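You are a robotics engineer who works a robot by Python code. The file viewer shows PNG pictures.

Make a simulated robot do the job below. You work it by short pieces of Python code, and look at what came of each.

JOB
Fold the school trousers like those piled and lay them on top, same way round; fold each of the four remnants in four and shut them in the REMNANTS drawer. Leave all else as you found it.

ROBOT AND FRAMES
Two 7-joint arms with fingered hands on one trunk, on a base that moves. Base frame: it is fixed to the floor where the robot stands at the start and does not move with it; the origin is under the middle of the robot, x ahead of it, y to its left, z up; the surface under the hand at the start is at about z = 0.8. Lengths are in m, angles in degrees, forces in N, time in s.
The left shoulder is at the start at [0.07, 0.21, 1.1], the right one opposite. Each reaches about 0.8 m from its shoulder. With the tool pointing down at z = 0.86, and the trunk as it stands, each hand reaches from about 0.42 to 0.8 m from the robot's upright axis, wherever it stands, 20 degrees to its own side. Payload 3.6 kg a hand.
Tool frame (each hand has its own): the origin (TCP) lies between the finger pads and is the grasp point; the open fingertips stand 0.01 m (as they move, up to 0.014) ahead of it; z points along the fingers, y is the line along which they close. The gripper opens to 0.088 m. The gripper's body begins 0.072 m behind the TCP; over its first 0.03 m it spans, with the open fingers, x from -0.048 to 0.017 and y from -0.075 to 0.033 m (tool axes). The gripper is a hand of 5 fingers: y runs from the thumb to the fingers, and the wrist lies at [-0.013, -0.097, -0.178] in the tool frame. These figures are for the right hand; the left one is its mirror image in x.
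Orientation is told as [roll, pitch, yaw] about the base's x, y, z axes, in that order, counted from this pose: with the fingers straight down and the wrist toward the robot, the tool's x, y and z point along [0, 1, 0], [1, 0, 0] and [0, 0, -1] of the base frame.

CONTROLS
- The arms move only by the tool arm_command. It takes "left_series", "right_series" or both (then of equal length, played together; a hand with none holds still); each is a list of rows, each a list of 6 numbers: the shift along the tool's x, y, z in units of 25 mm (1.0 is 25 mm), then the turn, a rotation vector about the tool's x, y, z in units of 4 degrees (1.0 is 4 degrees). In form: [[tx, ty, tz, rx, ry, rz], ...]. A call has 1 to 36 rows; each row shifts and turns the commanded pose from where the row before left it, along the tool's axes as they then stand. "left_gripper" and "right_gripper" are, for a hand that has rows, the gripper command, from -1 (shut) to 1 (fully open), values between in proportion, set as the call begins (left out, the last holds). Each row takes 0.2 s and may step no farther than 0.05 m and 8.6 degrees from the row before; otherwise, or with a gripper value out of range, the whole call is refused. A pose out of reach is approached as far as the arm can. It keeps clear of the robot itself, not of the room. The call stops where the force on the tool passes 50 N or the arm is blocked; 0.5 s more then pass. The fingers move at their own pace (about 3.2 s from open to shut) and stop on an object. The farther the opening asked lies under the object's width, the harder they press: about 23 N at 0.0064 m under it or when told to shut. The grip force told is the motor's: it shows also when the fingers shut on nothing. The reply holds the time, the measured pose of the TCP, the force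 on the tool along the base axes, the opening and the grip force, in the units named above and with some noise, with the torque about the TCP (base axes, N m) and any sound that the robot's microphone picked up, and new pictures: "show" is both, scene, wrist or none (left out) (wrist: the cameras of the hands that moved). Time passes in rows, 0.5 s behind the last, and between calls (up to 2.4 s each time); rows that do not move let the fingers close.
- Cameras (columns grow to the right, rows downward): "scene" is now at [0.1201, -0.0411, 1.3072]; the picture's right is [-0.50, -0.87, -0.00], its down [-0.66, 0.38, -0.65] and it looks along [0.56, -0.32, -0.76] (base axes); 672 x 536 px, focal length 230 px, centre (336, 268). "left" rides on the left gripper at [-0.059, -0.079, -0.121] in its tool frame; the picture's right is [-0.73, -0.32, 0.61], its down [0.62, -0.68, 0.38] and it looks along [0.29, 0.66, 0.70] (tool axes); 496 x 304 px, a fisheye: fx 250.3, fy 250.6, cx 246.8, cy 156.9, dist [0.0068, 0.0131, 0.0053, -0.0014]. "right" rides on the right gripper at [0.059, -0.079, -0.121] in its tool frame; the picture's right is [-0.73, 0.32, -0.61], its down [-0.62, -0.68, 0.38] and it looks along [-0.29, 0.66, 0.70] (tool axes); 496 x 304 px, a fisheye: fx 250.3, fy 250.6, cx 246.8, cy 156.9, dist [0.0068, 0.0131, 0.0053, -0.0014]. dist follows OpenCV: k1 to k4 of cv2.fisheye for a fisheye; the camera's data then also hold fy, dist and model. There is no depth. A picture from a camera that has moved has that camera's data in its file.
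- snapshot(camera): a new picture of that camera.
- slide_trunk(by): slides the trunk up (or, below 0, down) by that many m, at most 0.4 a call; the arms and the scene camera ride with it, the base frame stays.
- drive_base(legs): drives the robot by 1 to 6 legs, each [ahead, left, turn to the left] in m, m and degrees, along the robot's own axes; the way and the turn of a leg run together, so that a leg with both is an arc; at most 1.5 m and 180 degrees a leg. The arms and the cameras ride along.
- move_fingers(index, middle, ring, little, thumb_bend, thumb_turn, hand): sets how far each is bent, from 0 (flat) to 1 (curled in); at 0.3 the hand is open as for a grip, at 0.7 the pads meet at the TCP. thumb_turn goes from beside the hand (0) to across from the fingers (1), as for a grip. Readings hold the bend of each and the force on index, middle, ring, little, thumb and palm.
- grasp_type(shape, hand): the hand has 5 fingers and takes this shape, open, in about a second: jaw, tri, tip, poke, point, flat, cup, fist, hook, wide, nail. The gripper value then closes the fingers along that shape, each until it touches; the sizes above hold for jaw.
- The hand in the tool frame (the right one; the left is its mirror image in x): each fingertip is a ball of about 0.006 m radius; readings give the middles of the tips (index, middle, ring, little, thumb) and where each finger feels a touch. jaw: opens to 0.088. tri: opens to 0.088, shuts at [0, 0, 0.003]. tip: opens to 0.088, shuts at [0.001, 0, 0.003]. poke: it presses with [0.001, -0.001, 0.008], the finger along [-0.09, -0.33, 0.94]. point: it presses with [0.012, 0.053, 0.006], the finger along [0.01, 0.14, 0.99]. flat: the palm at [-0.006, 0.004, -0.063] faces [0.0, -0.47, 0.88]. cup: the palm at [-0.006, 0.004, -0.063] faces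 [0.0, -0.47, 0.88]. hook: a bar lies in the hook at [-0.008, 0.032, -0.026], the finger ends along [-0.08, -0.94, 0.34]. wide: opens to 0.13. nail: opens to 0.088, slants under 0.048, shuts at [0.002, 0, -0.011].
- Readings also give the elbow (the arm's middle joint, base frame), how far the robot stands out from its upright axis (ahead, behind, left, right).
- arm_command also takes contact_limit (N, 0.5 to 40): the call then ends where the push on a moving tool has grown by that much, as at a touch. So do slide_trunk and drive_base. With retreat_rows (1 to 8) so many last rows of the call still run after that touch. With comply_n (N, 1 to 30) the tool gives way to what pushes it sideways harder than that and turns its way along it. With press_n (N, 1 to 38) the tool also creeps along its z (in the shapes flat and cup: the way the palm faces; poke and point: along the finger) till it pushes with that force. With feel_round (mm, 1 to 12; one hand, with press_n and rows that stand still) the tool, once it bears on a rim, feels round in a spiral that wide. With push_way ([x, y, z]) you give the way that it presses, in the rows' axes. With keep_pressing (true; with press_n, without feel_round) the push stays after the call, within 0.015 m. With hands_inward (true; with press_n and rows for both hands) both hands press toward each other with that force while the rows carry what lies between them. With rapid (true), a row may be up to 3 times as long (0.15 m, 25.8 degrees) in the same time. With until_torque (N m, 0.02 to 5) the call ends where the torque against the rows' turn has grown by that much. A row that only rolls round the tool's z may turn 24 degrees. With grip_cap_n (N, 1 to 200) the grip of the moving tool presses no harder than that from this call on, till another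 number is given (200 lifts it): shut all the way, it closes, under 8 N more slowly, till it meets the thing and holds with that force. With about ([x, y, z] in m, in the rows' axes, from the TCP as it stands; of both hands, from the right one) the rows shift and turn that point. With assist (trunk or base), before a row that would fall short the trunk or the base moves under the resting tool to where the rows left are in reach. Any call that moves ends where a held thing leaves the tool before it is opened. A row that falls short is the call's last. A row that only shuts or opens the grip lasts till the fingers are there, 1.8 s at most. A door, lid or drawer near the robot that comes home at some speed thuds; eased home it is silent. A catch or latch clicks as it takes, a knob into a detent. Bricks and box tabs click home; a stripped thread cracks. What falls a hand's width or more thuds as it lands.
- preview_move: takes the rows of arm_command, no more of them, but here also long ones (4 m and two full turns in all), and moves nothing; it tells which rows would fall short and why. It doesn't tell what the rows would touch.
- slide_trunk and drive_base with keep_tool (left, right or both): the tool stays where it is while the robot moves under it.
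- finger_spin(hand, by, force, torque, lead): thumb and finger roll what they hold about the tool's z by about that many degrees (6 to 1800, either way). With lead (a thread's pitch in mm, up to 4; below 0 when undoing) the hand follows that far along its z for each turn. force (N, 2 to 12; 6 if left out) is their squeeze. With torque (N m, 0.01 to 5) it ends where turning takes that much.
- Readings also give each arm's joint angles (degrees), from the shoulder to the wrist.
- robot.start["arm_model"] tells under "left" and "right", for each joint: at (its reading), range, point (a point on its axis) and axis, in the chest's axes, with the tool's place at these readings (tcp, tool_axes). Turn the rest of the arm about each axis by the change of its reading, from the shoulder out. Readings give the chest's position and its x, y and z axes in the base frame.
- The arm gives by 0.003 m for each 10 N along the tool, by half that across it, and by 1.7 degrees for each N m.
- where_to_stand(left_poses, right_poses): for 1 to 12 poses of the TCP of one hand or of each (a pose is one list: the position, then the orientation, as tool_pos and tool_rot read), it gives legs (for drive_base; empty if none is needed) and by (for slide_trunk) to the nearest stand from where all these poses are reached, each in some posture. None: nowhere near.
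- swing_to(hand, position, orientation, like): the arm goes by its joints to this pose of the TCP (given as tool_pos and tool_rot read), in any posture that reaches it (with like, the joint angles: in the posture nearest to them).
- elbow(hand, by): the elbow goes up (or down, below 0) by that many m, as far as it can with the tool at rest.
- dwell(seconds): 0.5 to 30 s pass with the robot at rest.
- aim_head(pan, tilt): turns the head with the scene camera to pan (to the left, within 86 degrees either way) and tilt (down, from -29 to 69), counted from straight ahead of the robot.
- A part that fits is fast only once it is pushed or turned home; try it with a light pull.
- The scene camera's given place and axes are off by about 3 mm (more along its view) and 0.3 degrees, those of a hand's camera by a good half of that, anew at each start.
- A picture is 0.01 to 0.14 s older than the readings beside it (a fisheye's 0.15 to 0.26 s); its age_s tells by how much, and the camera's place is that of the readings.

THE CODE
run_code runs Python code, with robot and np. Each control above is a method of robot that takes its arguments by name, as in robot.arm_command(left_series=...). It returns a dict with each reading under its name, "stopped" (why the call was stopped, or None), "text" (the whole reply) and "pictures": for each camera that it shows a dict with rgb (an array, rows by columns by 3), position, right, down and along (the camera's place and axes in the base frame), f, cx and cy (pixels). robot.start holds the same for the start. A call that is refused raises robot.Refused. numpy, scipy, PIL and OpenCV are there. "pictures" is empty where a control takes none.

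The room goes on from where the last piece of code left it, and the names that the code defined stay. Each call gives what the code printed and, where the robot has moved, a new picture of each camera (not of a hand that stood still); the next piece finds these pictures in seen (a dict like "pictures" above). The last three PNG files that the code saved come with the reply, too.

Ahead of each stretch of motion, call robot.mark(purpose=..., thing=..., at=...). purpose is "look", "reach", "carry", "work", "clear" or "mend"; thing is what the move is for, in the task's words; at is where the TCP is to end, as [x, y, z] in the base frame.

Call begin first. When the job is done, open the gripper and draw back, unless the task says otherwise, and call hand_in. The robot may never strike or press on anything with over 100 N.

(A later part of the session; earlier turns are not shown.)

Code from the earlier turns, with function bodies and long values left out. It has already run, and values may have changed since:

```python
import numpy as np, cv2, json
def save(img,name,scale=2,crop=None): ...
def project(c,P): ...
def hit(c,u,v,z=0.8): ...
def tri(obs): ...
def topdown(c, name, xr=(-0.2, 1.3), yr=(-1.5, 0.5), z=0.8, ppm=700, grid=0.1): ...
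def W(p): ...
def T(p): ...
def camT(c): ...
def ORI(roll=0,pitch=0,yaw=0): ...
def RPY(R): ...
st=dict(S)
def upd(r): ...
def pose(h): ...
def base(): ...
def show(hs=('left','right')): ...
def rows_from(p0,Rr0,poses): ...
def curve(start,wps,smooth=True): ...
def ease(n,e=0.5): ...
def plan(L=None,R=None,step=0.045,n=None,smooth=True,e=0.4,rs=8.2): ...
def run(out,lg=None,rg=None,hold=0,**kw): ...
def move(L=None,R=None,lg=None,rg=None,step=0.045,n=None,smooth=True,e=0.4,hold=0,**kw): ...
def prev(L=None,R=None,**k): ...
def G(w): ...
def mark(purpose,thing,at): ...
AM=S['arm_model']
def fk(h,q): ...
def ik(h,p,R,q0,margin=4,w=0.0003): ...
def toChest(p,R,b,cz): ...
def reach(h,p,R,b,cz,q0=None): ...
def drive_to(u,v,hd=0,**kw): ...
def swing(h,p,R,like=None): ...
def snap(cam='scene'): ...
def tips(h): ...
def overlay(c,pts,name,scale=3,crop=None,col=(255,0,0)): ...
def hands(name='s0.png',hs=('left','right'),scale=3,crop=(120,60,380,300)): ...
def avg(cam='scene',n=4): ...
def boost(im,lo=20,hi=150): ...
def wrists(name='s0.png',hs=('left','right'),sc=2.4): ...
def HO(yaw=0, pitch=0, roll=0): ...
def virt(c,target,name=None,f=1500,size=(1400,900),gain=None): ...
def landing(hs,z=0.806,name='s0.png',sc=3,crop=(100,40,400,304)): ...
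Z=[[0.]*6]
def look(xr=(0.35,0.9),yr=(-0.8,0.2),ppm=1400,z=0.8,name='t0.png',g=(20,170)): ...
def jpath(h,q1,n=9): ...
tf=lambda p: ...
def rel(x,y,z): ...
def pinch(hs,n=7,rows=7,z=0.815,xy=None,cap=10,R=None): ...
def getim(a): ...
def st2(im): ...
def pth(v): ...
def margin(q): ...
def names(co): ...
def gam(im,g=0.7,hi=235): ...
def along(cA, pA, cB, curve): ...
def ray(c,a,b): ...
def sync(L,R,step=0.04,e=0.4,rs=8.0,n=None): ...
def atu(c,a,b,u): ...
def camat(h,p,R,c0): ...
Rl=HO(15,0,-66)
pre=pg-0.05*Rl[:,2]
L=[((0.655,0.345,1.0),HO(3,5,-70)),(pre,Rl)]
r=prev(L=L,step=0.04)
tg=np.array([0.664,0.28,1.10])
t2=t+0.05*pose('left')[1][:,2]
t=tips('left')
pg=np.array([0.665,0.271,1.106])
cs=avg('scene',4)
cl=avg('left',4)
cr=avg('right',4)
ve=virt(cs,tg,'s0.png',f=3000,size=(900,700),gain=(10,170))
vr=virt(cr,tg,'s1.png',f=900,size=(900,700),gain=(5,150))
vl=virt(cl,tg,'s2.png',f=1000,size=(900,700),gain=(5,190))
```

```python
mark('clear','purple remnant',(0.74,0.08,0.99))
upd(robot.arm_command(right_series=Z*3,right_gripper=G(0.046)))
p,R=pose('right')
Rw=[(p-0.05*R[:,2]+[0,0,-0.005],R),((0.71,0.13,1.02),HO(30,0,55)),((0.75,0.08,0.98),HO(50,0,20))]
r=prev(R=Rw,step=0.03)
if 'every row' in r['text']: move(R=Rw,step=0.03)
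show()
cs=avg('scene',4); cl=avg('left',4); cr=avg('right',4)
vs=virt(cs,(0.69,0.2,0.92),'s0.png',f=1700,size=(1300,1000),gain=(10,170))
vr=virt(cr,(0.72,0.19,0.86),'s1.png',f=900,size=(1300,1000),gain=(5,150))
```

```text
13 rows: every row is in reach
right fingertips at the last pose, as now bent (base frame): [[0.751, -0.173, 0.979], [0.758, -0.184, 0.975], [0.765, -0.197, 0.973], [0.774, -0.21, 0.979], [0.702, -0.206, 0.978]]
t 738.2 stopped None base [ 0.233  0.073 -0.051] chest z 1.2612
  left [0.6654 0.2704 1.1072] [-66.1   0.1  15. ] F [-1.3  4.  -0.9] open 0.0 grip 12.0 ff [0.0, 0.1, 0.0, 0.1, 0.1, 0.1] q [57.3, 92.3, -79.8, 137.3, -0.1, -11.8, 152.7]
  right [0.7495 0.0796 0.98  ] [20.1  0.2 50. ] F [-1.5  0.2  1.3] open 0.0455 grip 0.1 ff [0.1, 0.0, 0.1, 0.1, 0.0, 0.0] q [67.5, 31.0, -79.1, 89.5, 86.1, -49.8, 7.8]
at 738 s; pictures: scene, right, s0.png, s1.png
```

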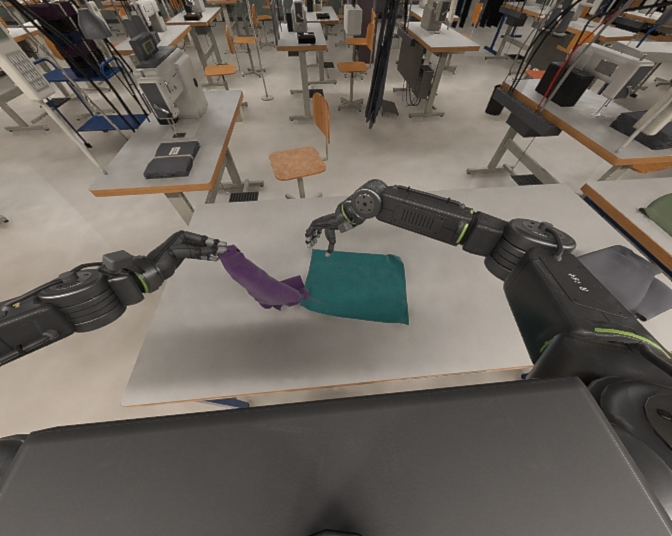

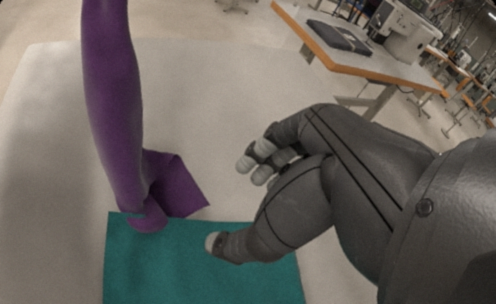

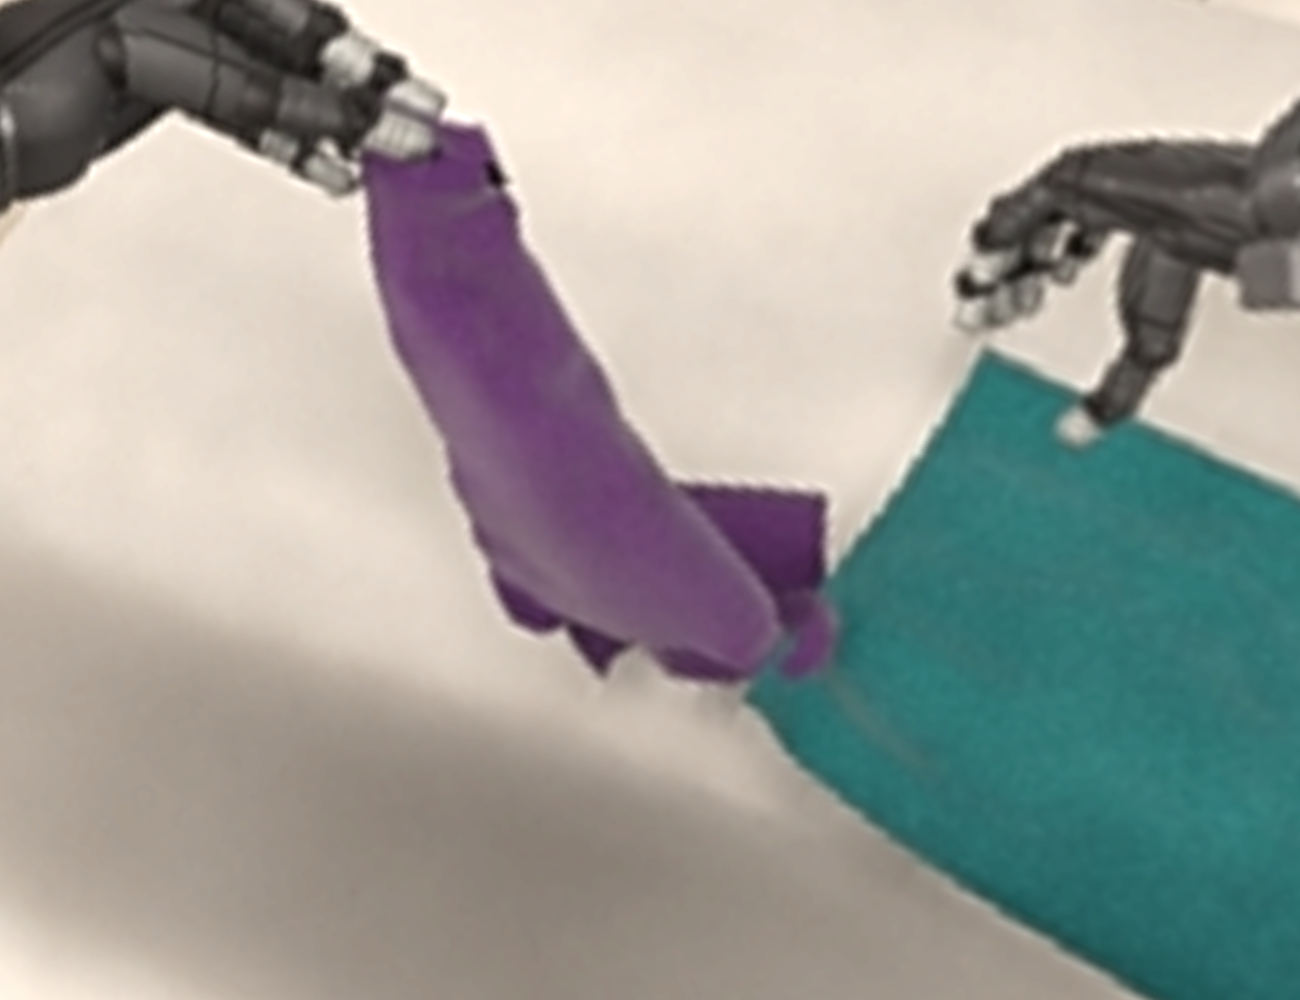

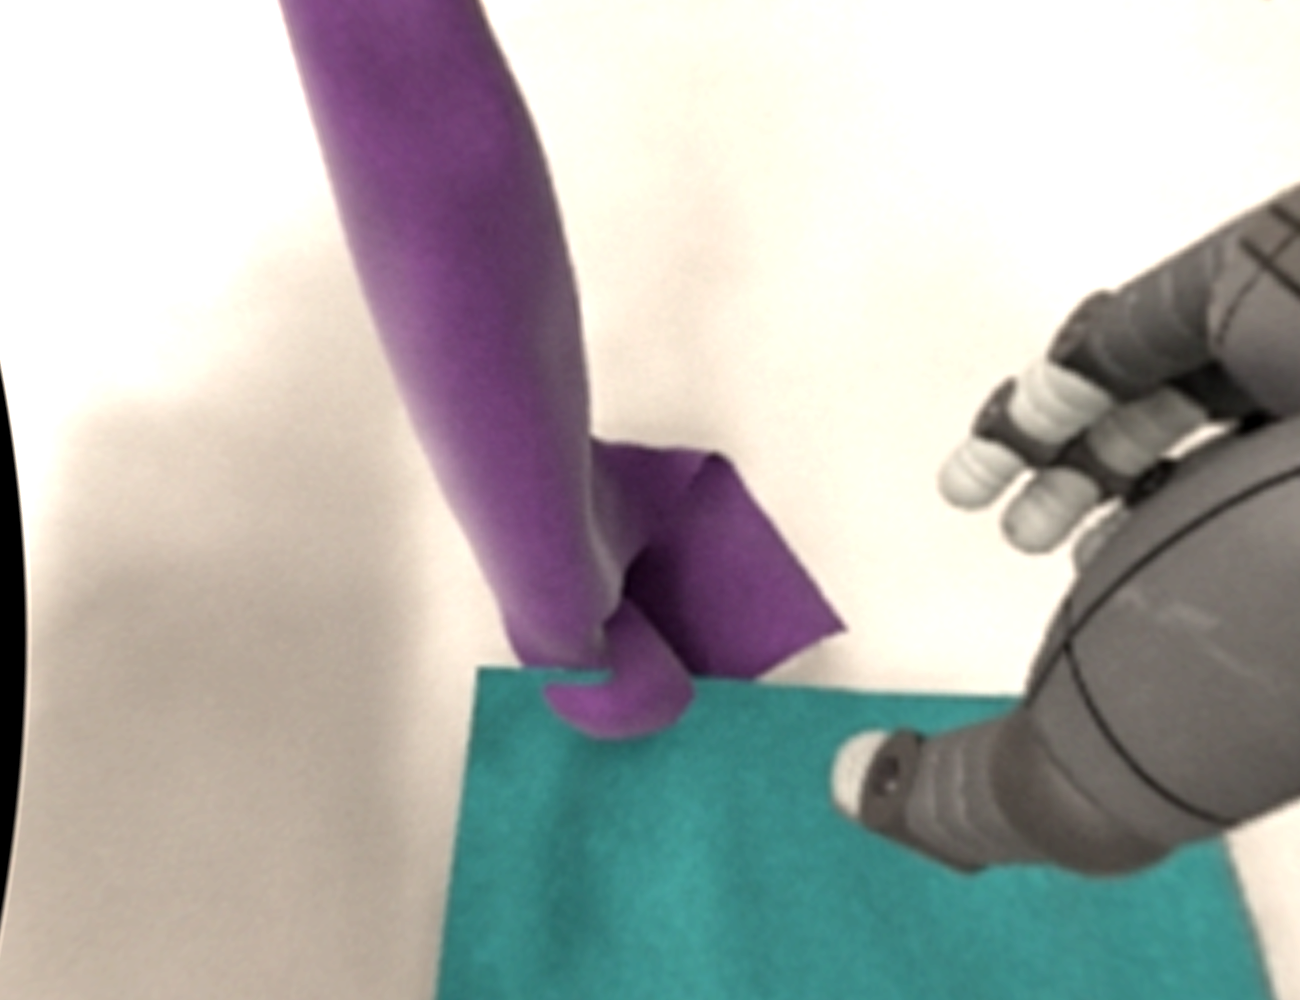

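```python
print('D',tri([(vs,826,493),(vr,847,630)]))
for q in [(847,630),(720,455),(755,678),(595,440),(690,490),(650,545),(660,620)]: print(q,hit(vr,*q,0.803).round(3))
print('T0',tri([(vs,748,697),(vr,477,666)]))
print('lobe tip',tri([(vs,782,672),(vr,545,690)]))
print('lobe',tri([(vs,828,598),(vr,693,690)]))
print('edge',along(vr,(755,678),vs,[(830,575),(985,350)]),along(vr,(850,688),vs,[(830,575),(985,350)]),along(vr,(1000,695),vs,[(830,575),(985,350)]))
c=dict(cr); c['rgb']=boost(cr['rgb'],5,150); topdown(c,'s0.png',xr=(0.6,0.9),yr=(0.0,0.32),ppm=3200,z=0.803,grid=0.05)
c=dict(cs); c['rgb']=boost(cs['rgb'],10,170); topdown(c,'s1.png',xr=(0.5,1.0),yr=(-0.3,0.45),ppm=1600,z=0.803);
```

```text
D (array([0.78521641, 0.15050971, 0.81711782]), [array([1.4, 2.8]), array([ 1.6, -3.6])])
(847, 630) [0.789 0.155 0.803]
(720, 455) [0.76  0.243 0.803]
(755, 678) [0.75  0.143 0.803]
(595, 440) [0.71  0.261 0.803]
(690, 490) [0.744 0.228 0.803]
(650, 545) [0.723 0.205 0.803]
(660, 620) [0.72  0.172 0.803]
T0 (array([0.6572291 , 0.14488757, 0.85367202]), [array([0.9, 1.1]), array([ 0.5, -1.7])])
lobe tip (array([0.67655652, 0.13651469, 0.84612651]), [array([1.3, 1.5]), array([ 0.7, -2.5])])
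lobe (array([0.72305617, 0.13134485, 0.83537384]), [array([0.6, 0.8]), array([ 0.4, -1.3])])
edge (np.float64(0.2), array([0.7453, 0.1342, 0.8269]), array([836., 566.])) (np.float64(1.0), array([0.7819, 0.1317, 0.8057]), array([862., 528.])) (np.float64(0.5), array([0.8392, 0.1225, 0.7942]), array([914., 453.]))
at 738 s; pictures: s0.png, s1.png
```

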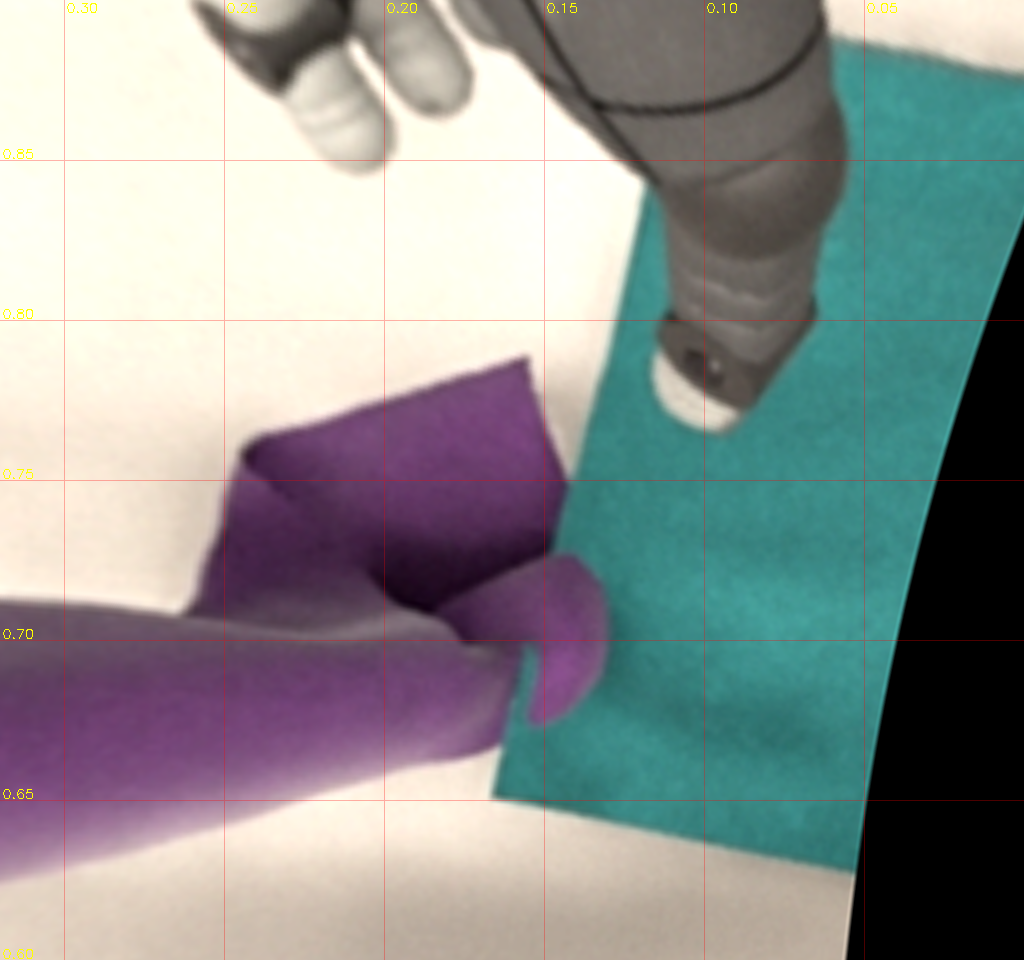

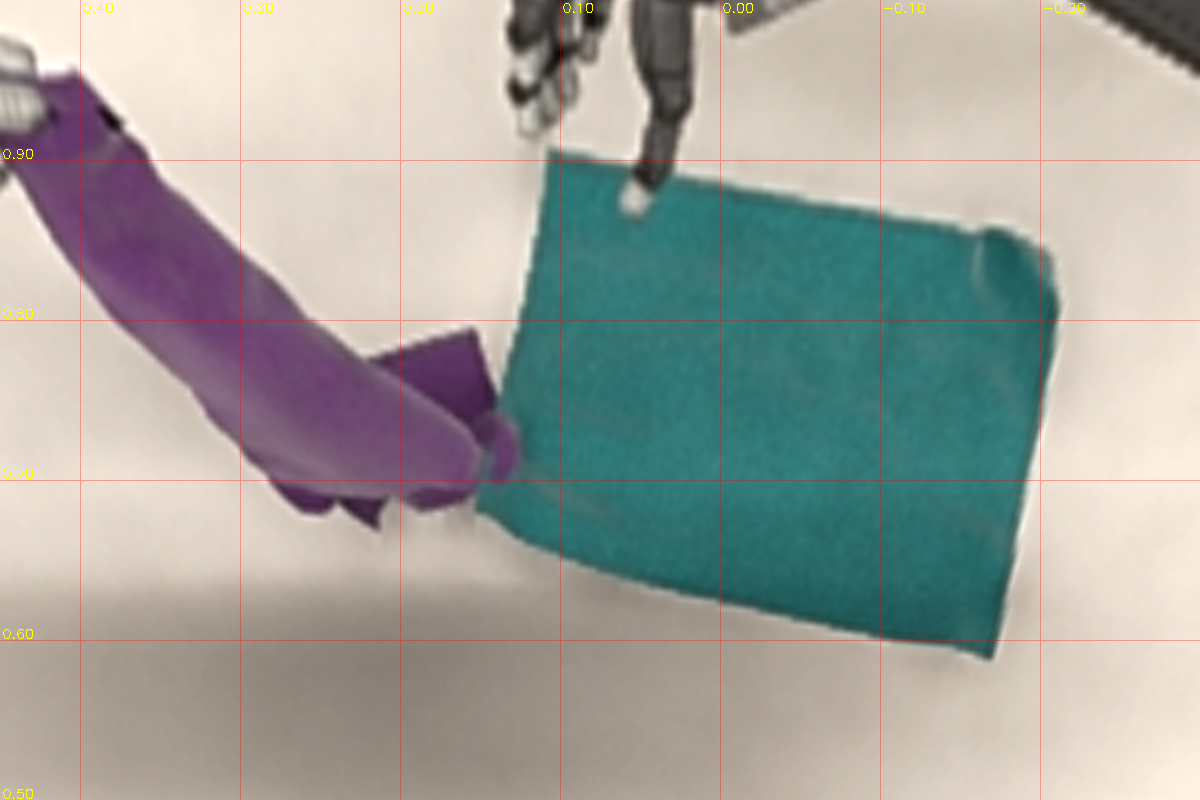

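```python
Rd=HO(97,-2,0)
Rw=[((0.762,0.15,0.92),HO(80,-2,5)),((0.759,0.183,0.85),Rd)]
r=prev(R=Rw+[((0.759,0.183,0.811),Rd)],step=0.03)
if 'every row' in r['text']:
    mark('reach','purple remnant',(0.759,0.183,0.811))
    move(R=Rw,step=0.03,rg=G(0.041))
show(['right'])
landing(['right'],z=0.806,sc=4,crop=(100,60,400,304))
print(tips('right').round(3))
```

```text
10 rows: every row is in reach
right fingertips at the last pose, as now bent (base frame): [[0.778, -0.07, 0.81], [0.791, -0.073, 0.81], [0.805, -0.077, 0.813], [0.818, -0.078, 0.824], [0.768, -0.128, 0.808]]
t 740.4 stopped None base [ 0.233  0.073 -0.051] chest z 1.2606
  right [0.7602 0.1832 0.8501] [-0.3 -2.2 96.6] F [-1.5  0.2 -0.3] open 0.0401 grip 0.0 ff [0.0, 0.0, 0.0, 0.1, 0.0, 0.0] q [60.4, -1.4, -80.7, 43.0, 99.5, -53.9, -67.9]
[[0.752 0.209 0.847]
 [0.766 0.21  0.848]
 [0.779 0.213 0.851]
 [0.793 0.216 0.862]
 [0.763 0.157 0.846]]
at 740 s; pictures: scene, right, s0.png
```

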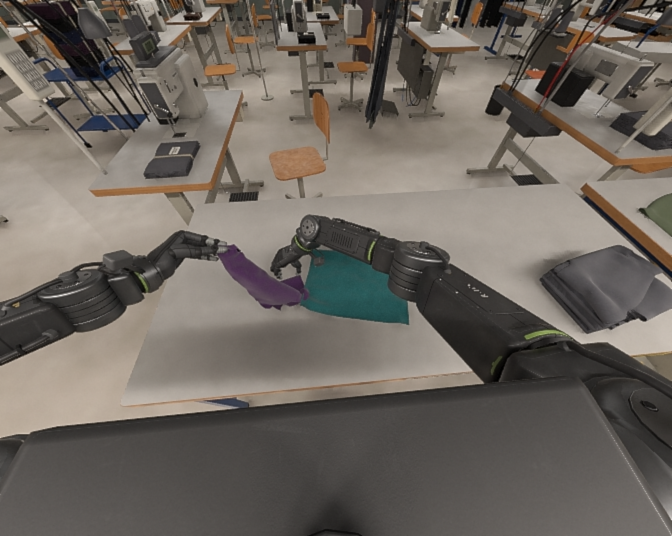

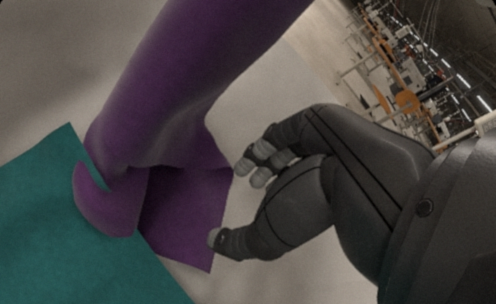

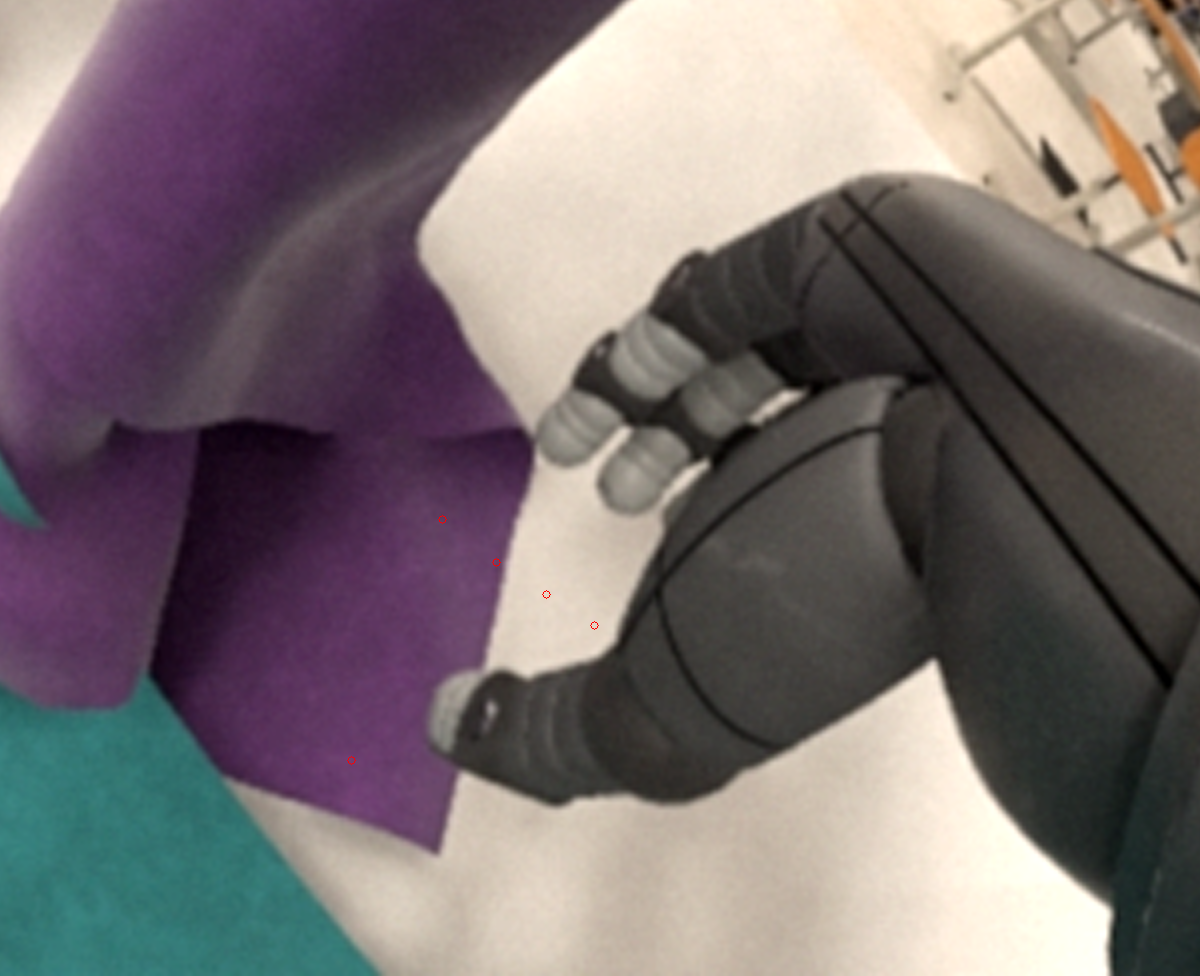

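```python
pinch(['right'],n=8,xy={'right':(0.754,0.183)},cap=10)
p,R=pose('right')
move(R=[(p+[0.008,-0.005,0.035],R)],step=0.02)
show(['right']); print(st['right_fingertips'])
wrists('s0.png',hs=('right',))
```

```text
shut right [0.7543 0.1846 0.811 ] [-0.8, 0.3, 7.8] 0.0 9.8 [[0.0055, -0.0045, 0.0005], [-0.0096, -0.0028, 0.0028]] [-0.0018, -0.0163, 0.0013]
t 747.0 stopped None base [0.233 0.073 0.049] chest z 1.261
  right [0.7622 0.179  0.8425] [-0.4 -2.1 96.5] F [-0.7  0.2 -0.1] open 0.0 grip 9.7 ff [0.0, 0.0, 0.0, 0.0, 0.0, 0.0] q [60.8, -1.8, -83.3, 40.8, 103.1, -52.8, -70.4]
[[0.0055, -0.0045, 0.0005], [-0.0096, -0.0028, 0.0028], [-0.0228, -0.0023, 0.0006], [-0.0358, -0.0007, -0.0096], [-0.0021, -0.0148, 0.0026]]
at 747 s; pictures: scene, right, s0.png
```

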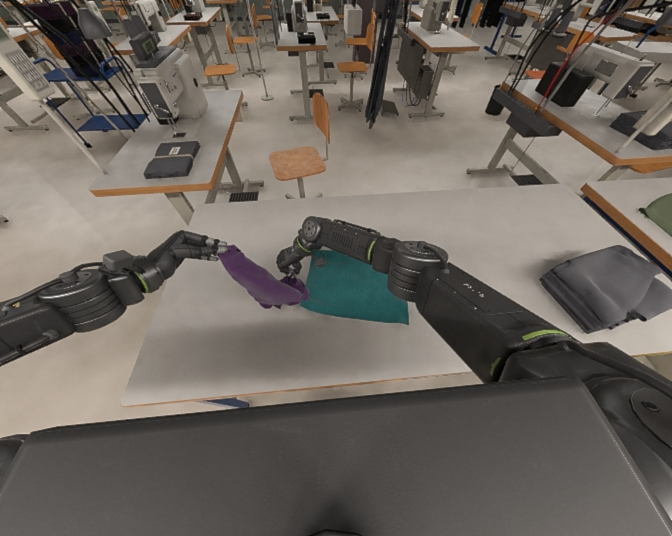

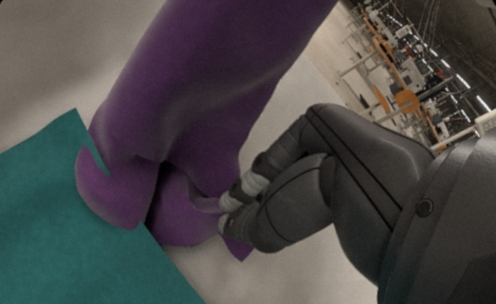

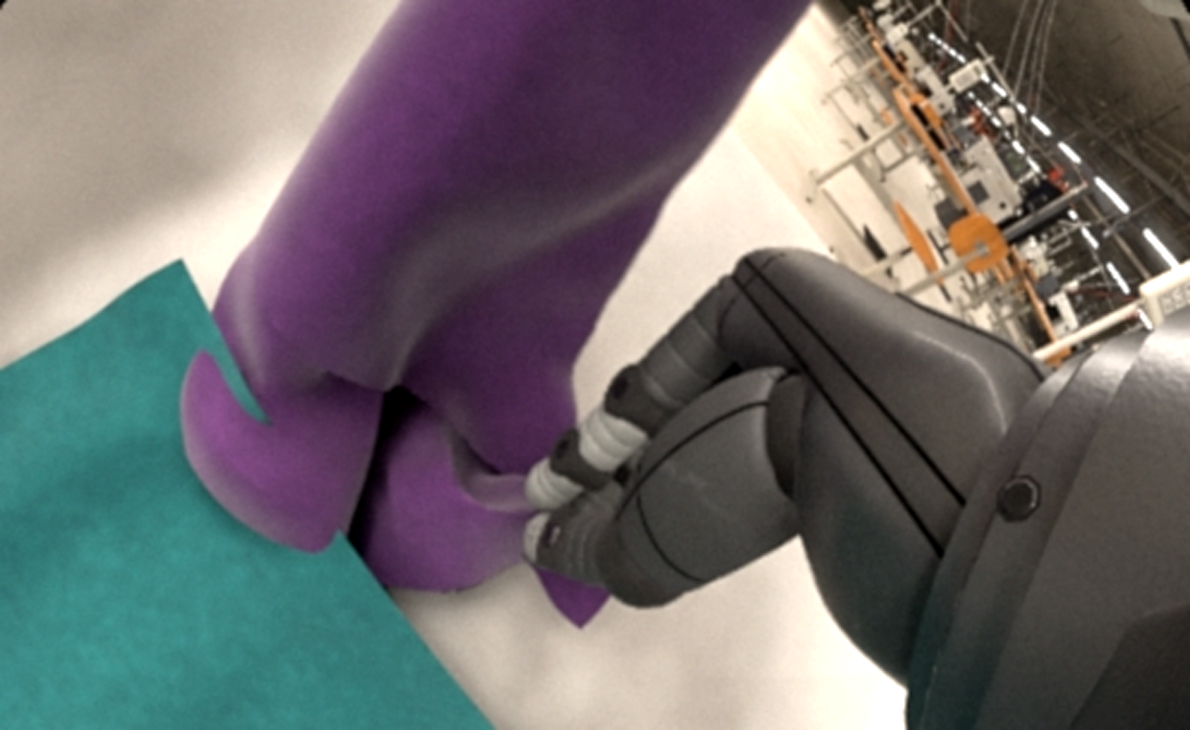

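```python
L=[((0.64,0.305,1.075),HO(18,0,-66)),((0.61,0.355,1.03),HO(22,0,-66))]
R=[((0.785,0.14,0.92),HO(85,-10,0)),((0.775,0.085,1.02),HO(70,-30,0))]
out,ok=sync(L,R,0.028)
if ok:
    mark('work','purple remnant',R[-1][0])
    run(out,hold=2)
show()
cs=avg('scene',4); cl=avg('left',4); cr=avg('right',4)
vs=virt(cs,(0.69,0.2,0.92),'s0.png',f=1500,size=(1300,1000),gain=(10,170))
wrists('s1.png')
```

```text
9 rows; dist [0.287 0.278 0.272 0.269 0.271 0.279 0.291 0.304 0.317] every row is in reach
t 750.3 stopped None base [ 0.233  0.073 -0.051] chest z 1.2612
  left [0.61   0.3543 1.0296] [-66.2   0.1  21.9] F [-1.2  2.9 -0.8] open 0.0 grip 12.2 ff [0.0, 0.1, 0.0, 0.0, 0.0, 0.0] q [110.9, 115.6, -143.8, 131.8, -37.4, 2.6, 170.5]
  right [0.7752 0.0848 1.0211] [  0.2 -30.   70.2] F [-1.9  0.4 -0.4] open 0.0 grip 9.9 ff [0.1, 0.0, 0.0, 0.1, 0.0, 0.0] q [60.2, 37.2, -72.5, 93.9, 101.9, -28.5, -38.7]
at 751 s; pictures: scene, right, left, s0.png, s1.png
```

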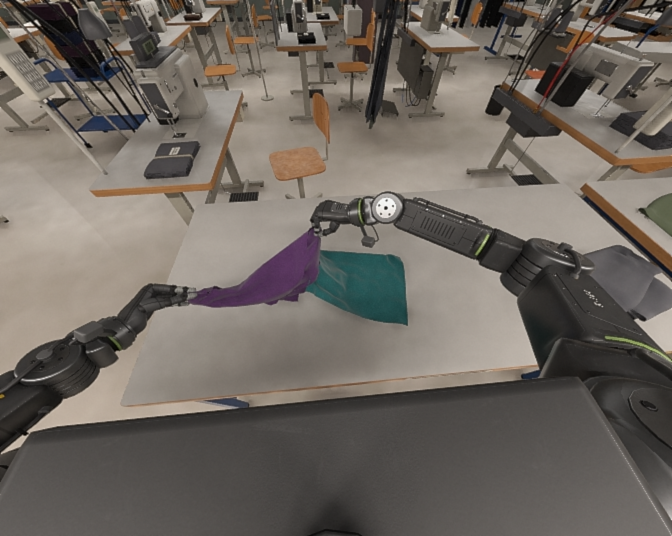

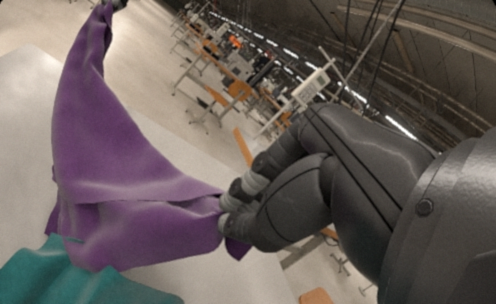

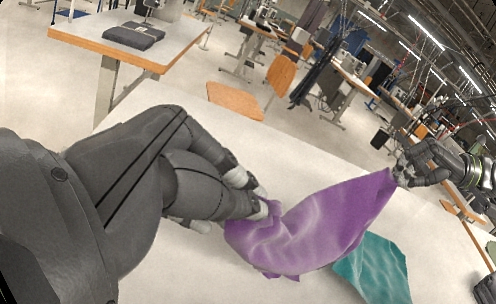

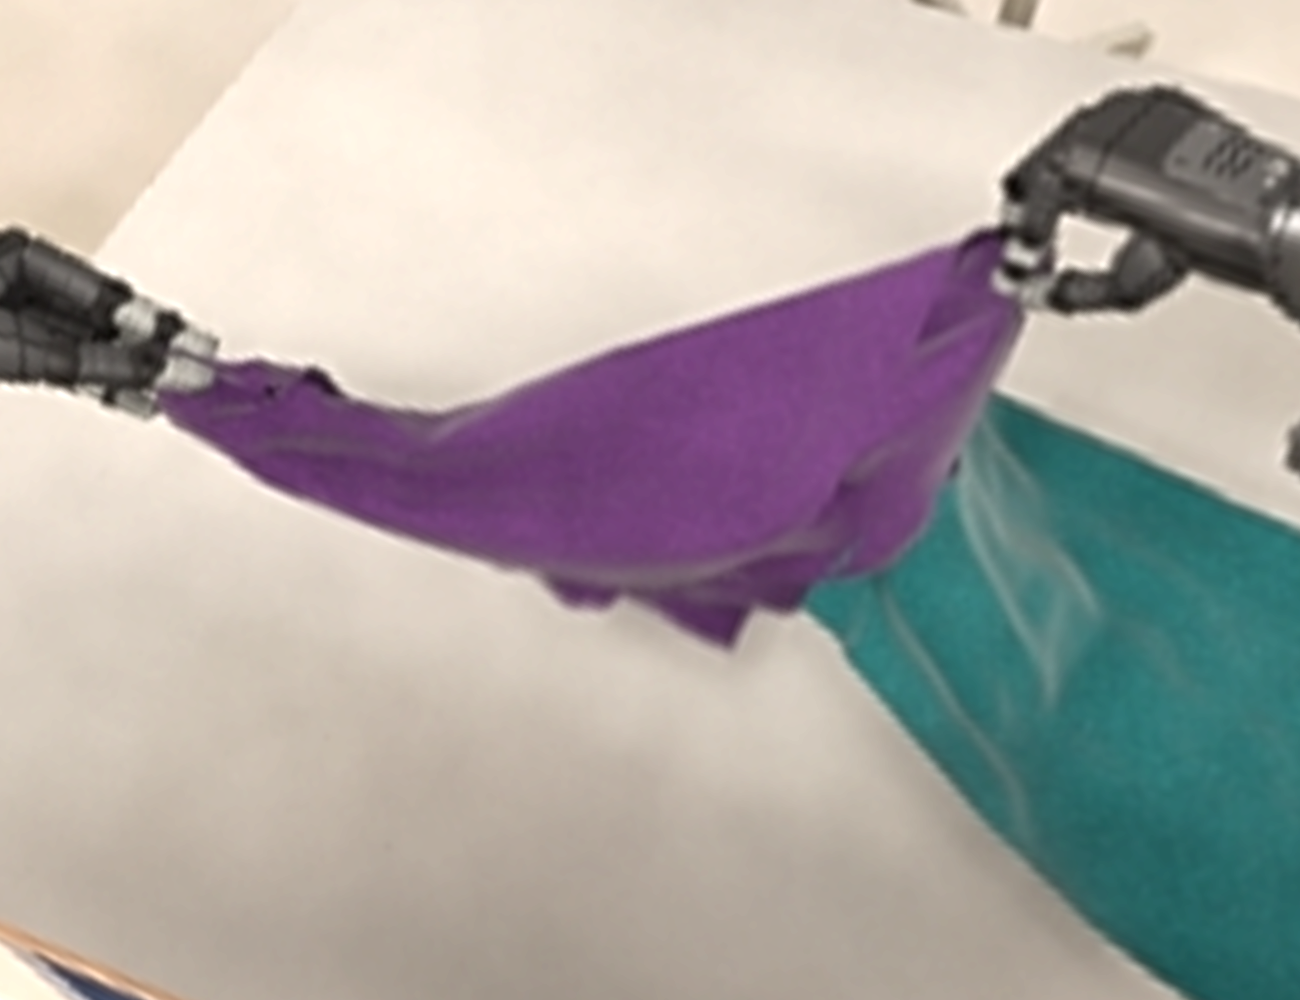

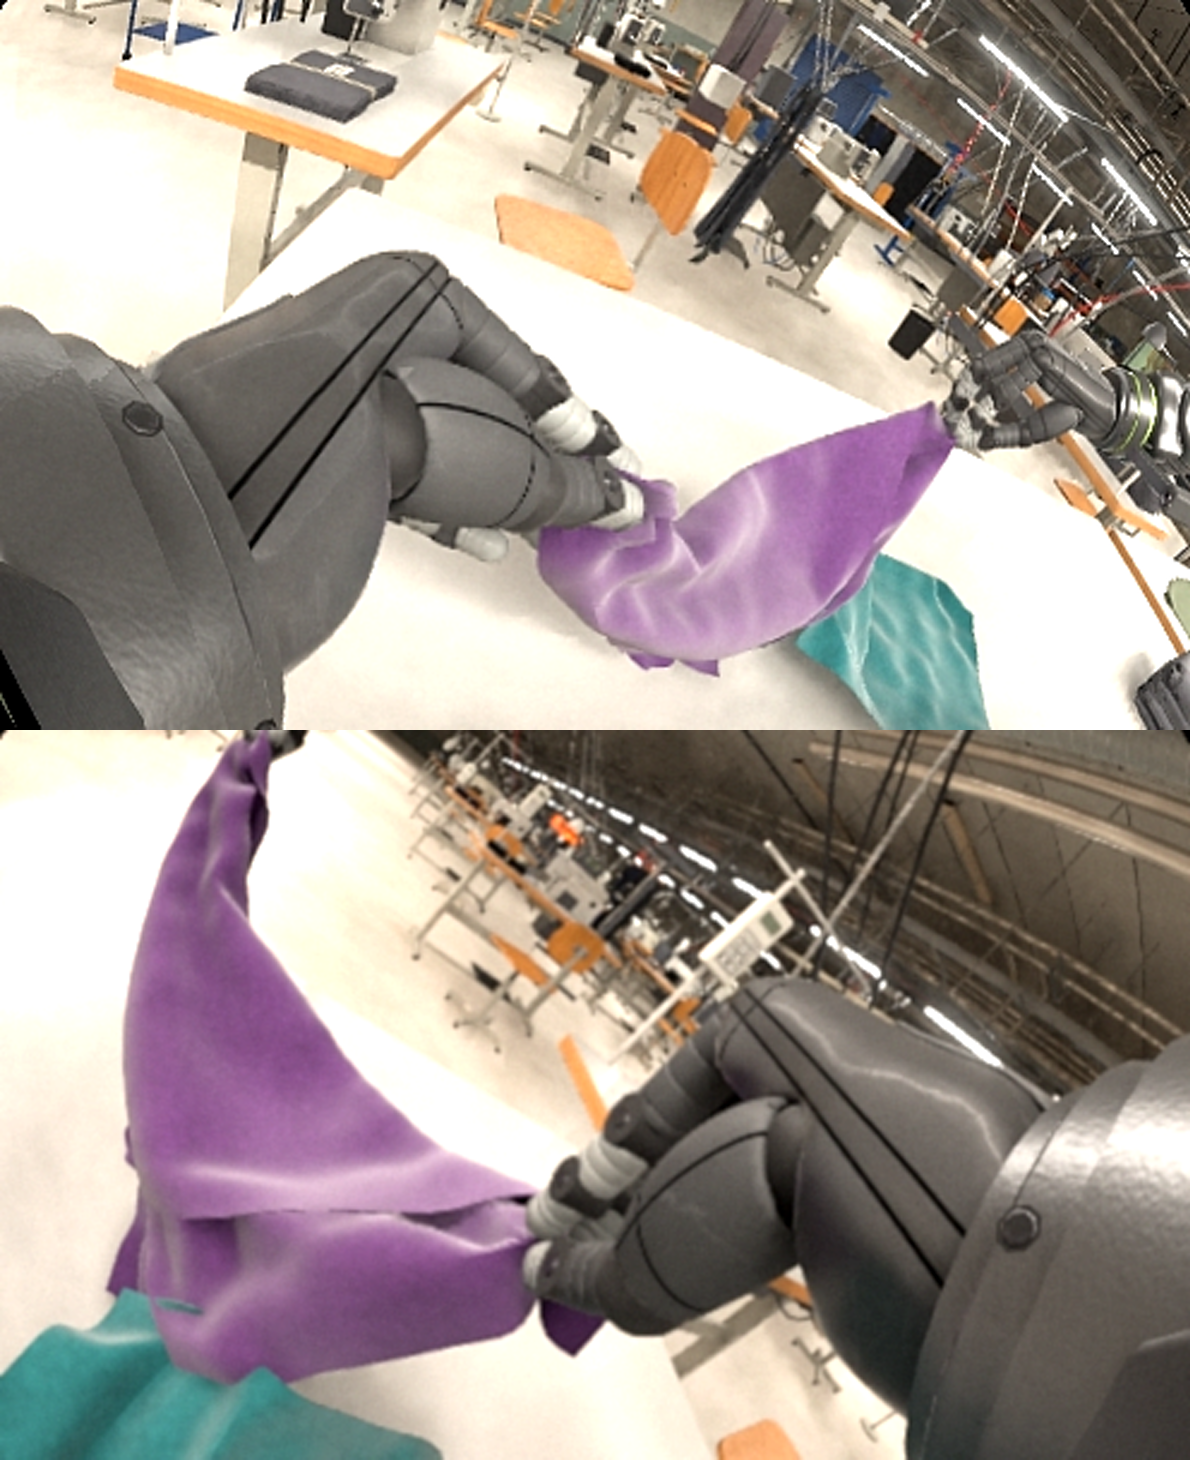

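```python
cs=avg('scene',8); cl=avg('left',8); cr=avg('right',8)
tg=(0.68,0.2,0.88)
vs=virt(cs,tg,'s0.png',f=3200,size=(1400,1000),gain=(10,160))
vl=virt(cl,tg,'s1.png',f=1900,size=(1400,1000),gain=(5,200))
vr=virt(cr,(0.70,0.17,0.92),'s2.png',f=1200,size=(1400,1100),gain=(5,140))
print(cl['position'],cr['position'])
```

```text
[0.50404161 0.40533506 1.1329    ] [ 0.67690584 -0.01624585  1.0862    ]
at 751 s; pictures: s0.png, s1.png, s2.png
```

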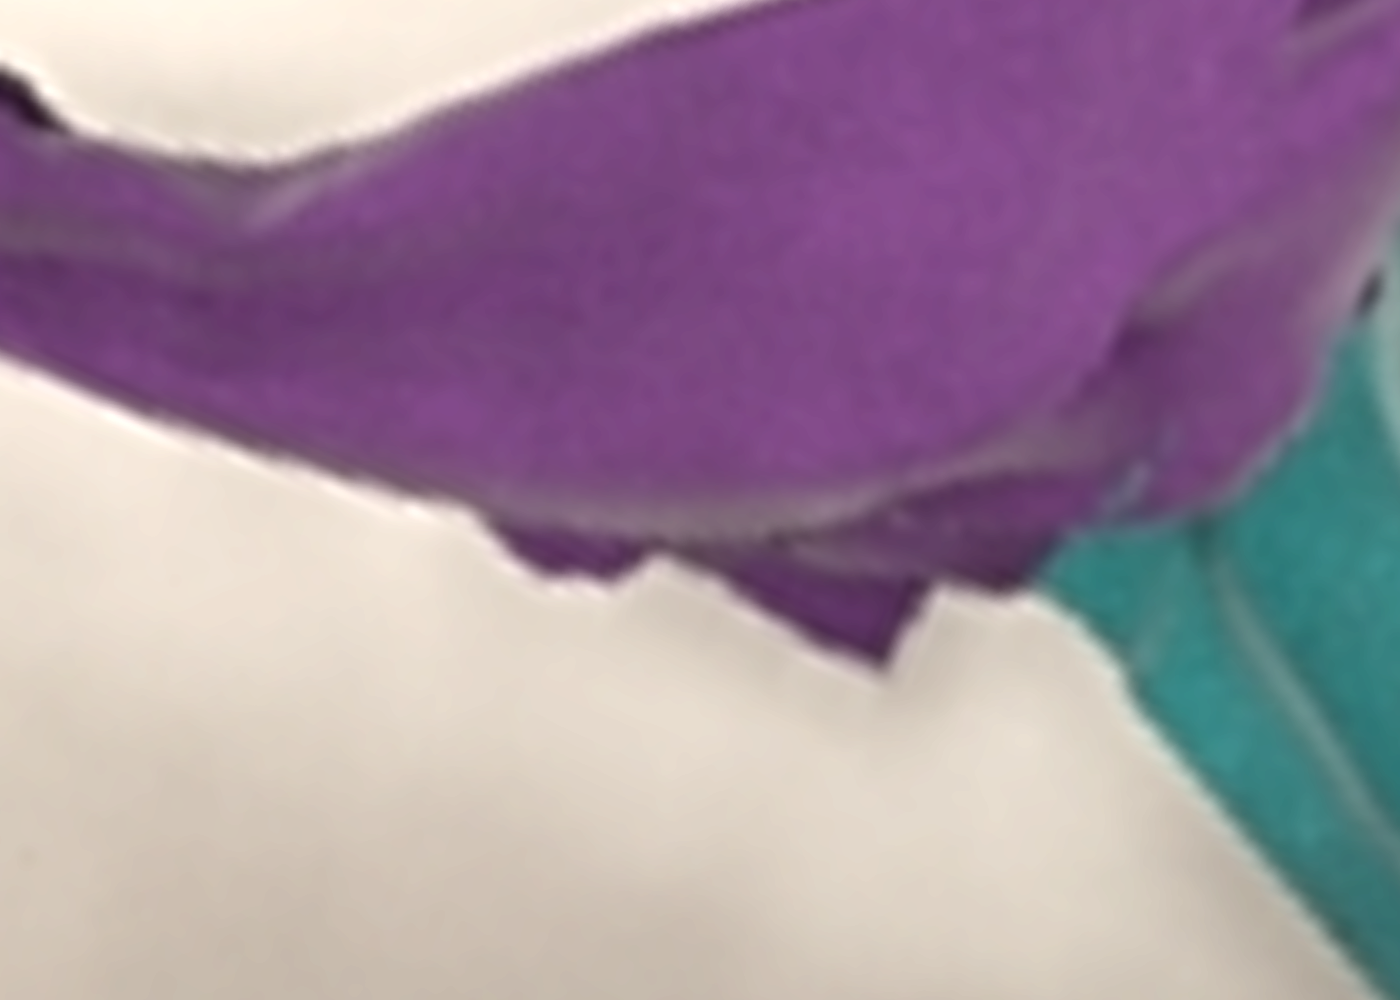

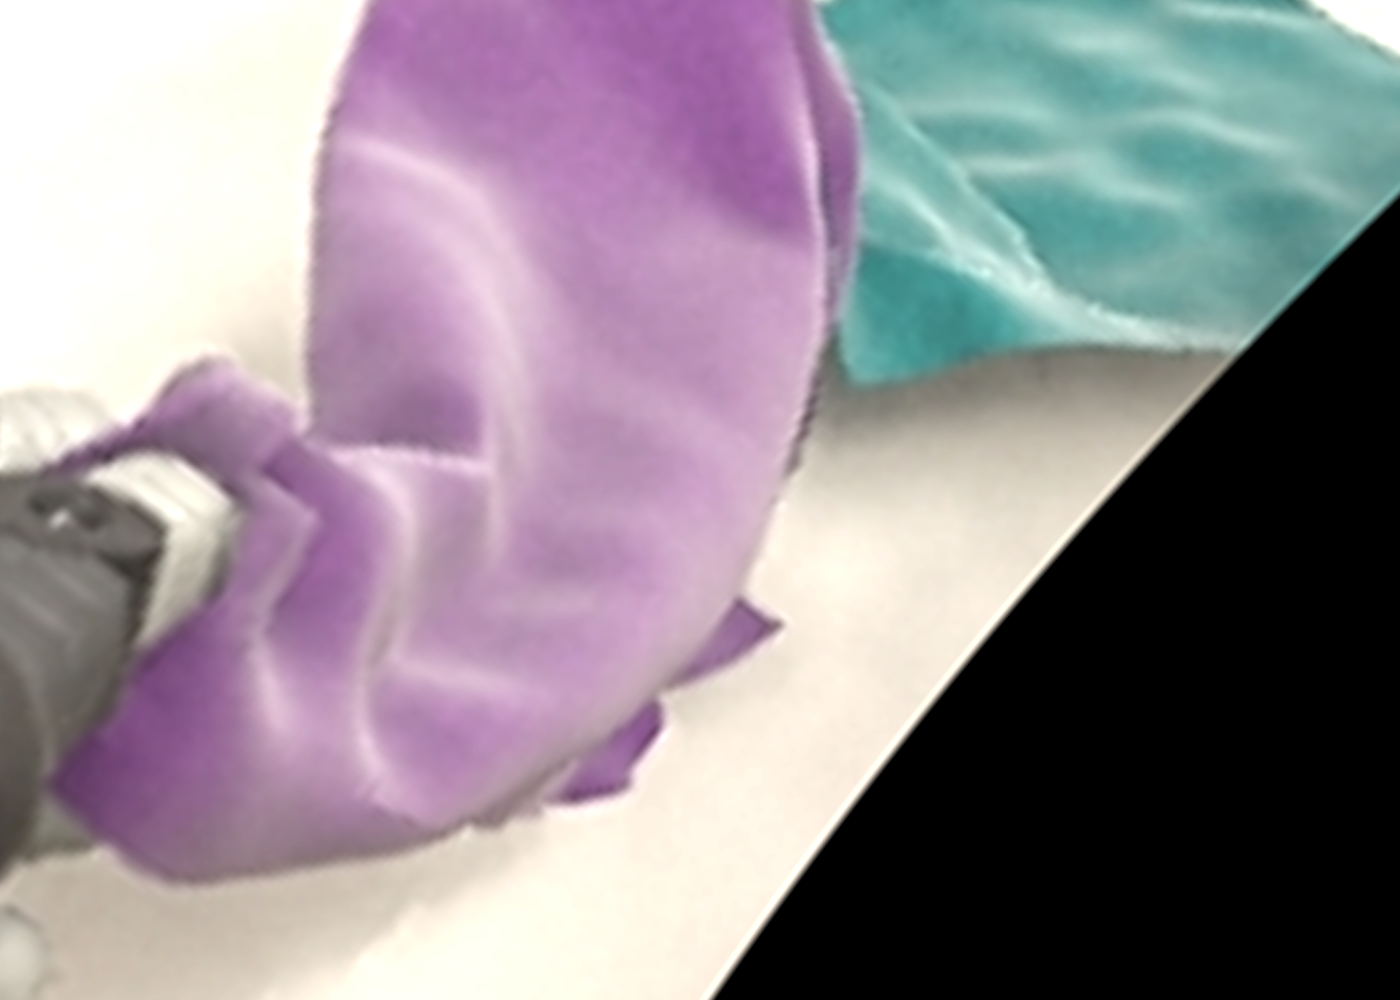

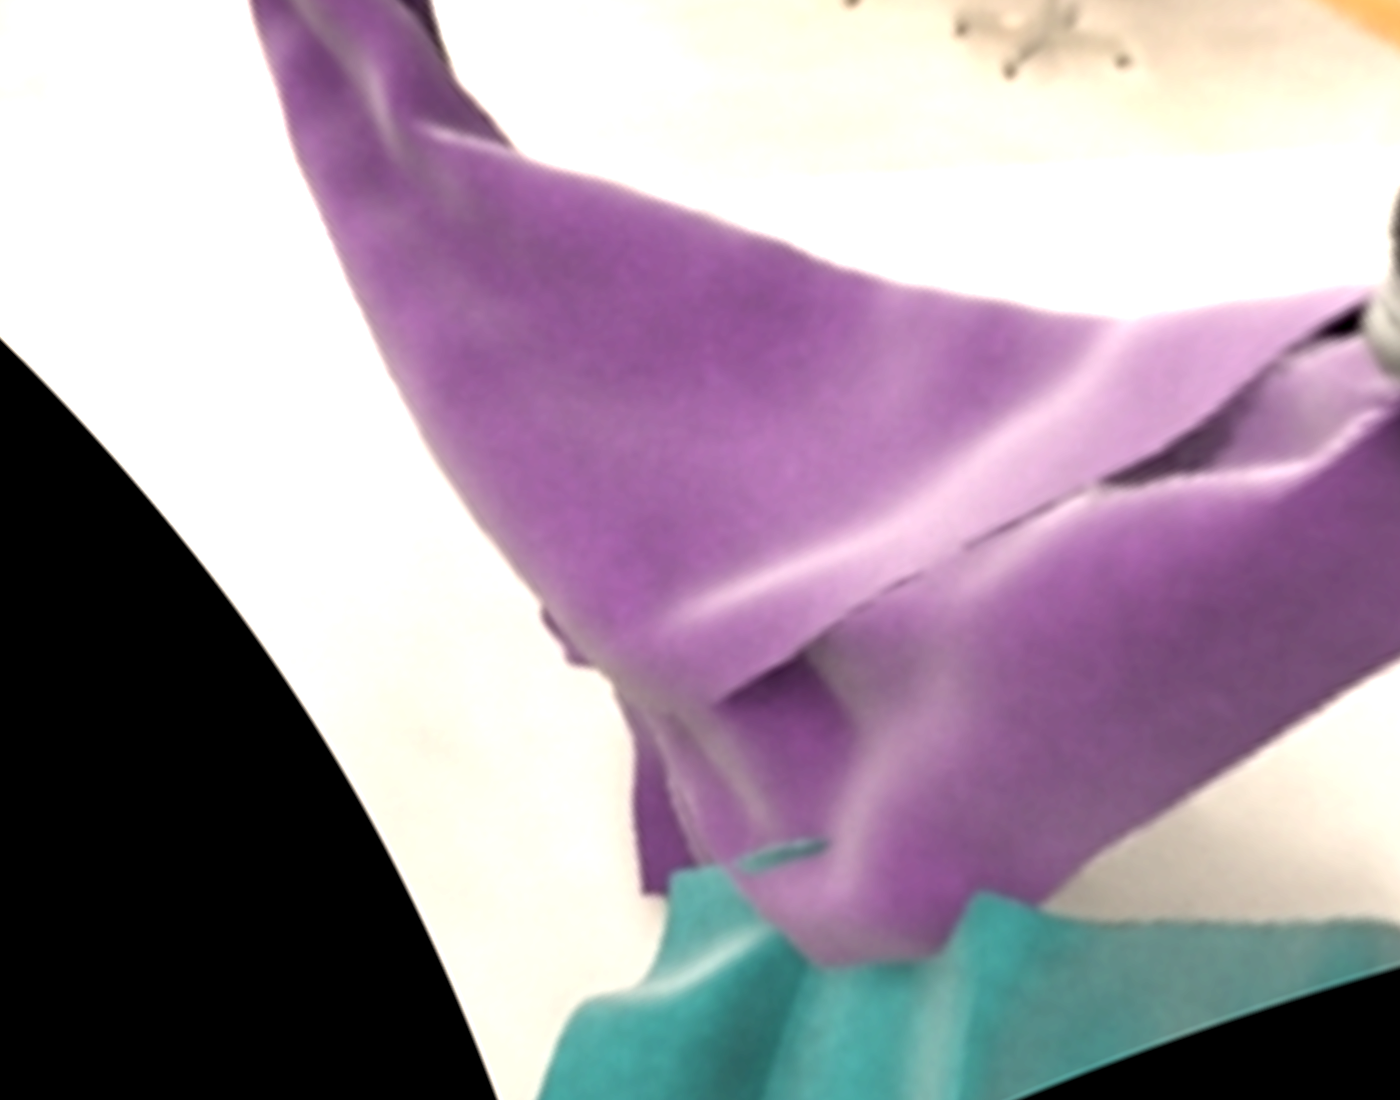

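```python
Bp=pose('left')[0]; Dp=pose('right')[0]
def rep(n,obs):
    p,res=tri(obs); print(n,p.round(3),[list(map(float,r)) for r in res],'dB %.3f dD %.3f'%(np.linalg.norm(p-Bp),np.linalg.norm(p-Dp))); return p
rep('A',[(vs,885,670),(vl,783,625),(vr,643,893)])
rep('C1',[(vs,610,582),(vl,660,715),(vr,570,660)])
rep('C2',[(vs,548,578),(vl,630,790),(vr,542,610)])
rep('link',[(vs,1175,435),(vr,828,845)])
rep('T0',[(vs,1035,580),(vl,850,385),(vr,672,875)])
rep('hem',[(vs,1130,305),(vr,1100,482)])
print(along(vr,(715,702),vs,[(1300,90),(1130,300),(1060,400),(900,480),(700,520),(500,500)]))
print(along(vr,(805,652),vs,[(1300,90),(1130,300),(1060,400),(900,480),(700,520),(500,500)]))
rep('sag',[(vs,255,220),(vl,490,465),(vr,420,128)])
```

```text
A [0.687 0.16  0.811] [[-12.9, 16.0], [3.7, -10.0], [13.6, -3.0]] dB 0.303 dD 0.240
C1 [0.672 0.22  0.84 ] [[-4.7, 10.4], [6.3, -2.6], [10.2, -5.3]] dB 0.241 dD 0.248
C2 [0.665 0.236 0.842] [[-21.7, 11.8], [7.2, -17.2], [11.9, 2.8]] dB 0.229 dD 0.259
link [0.717 0.109 0.902] [[1.9, 8.6], [6.2, -8.0]] dB 0.297 dD 0.135
T0 [0.693 0.131 0.862] [[-14.9, 17.8], [5.1, -10.7], [18.4, -3.0]] dB 0.291 dD 0.185
hem [0.739 0.125 0.954] [[37.6, -115.6], [-131.3, 74.9]] dB 0.274 dD 0.086
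(np.float64(0.0), array([0.7112, 0.2232, 0.8105]), array([658., 516.]))
(np.float64(0.9), array([0.7137, 0.1287, 0.9304]), array([1095.,  350.]))
sag [0.648 0.281 0.969] [[-16.1, 34.5], [-6.3, -29.9], [16.0, -3.8]] dB 0.103 dD 0.240
at 751 s; pictures: none, as the robot has not moved
```

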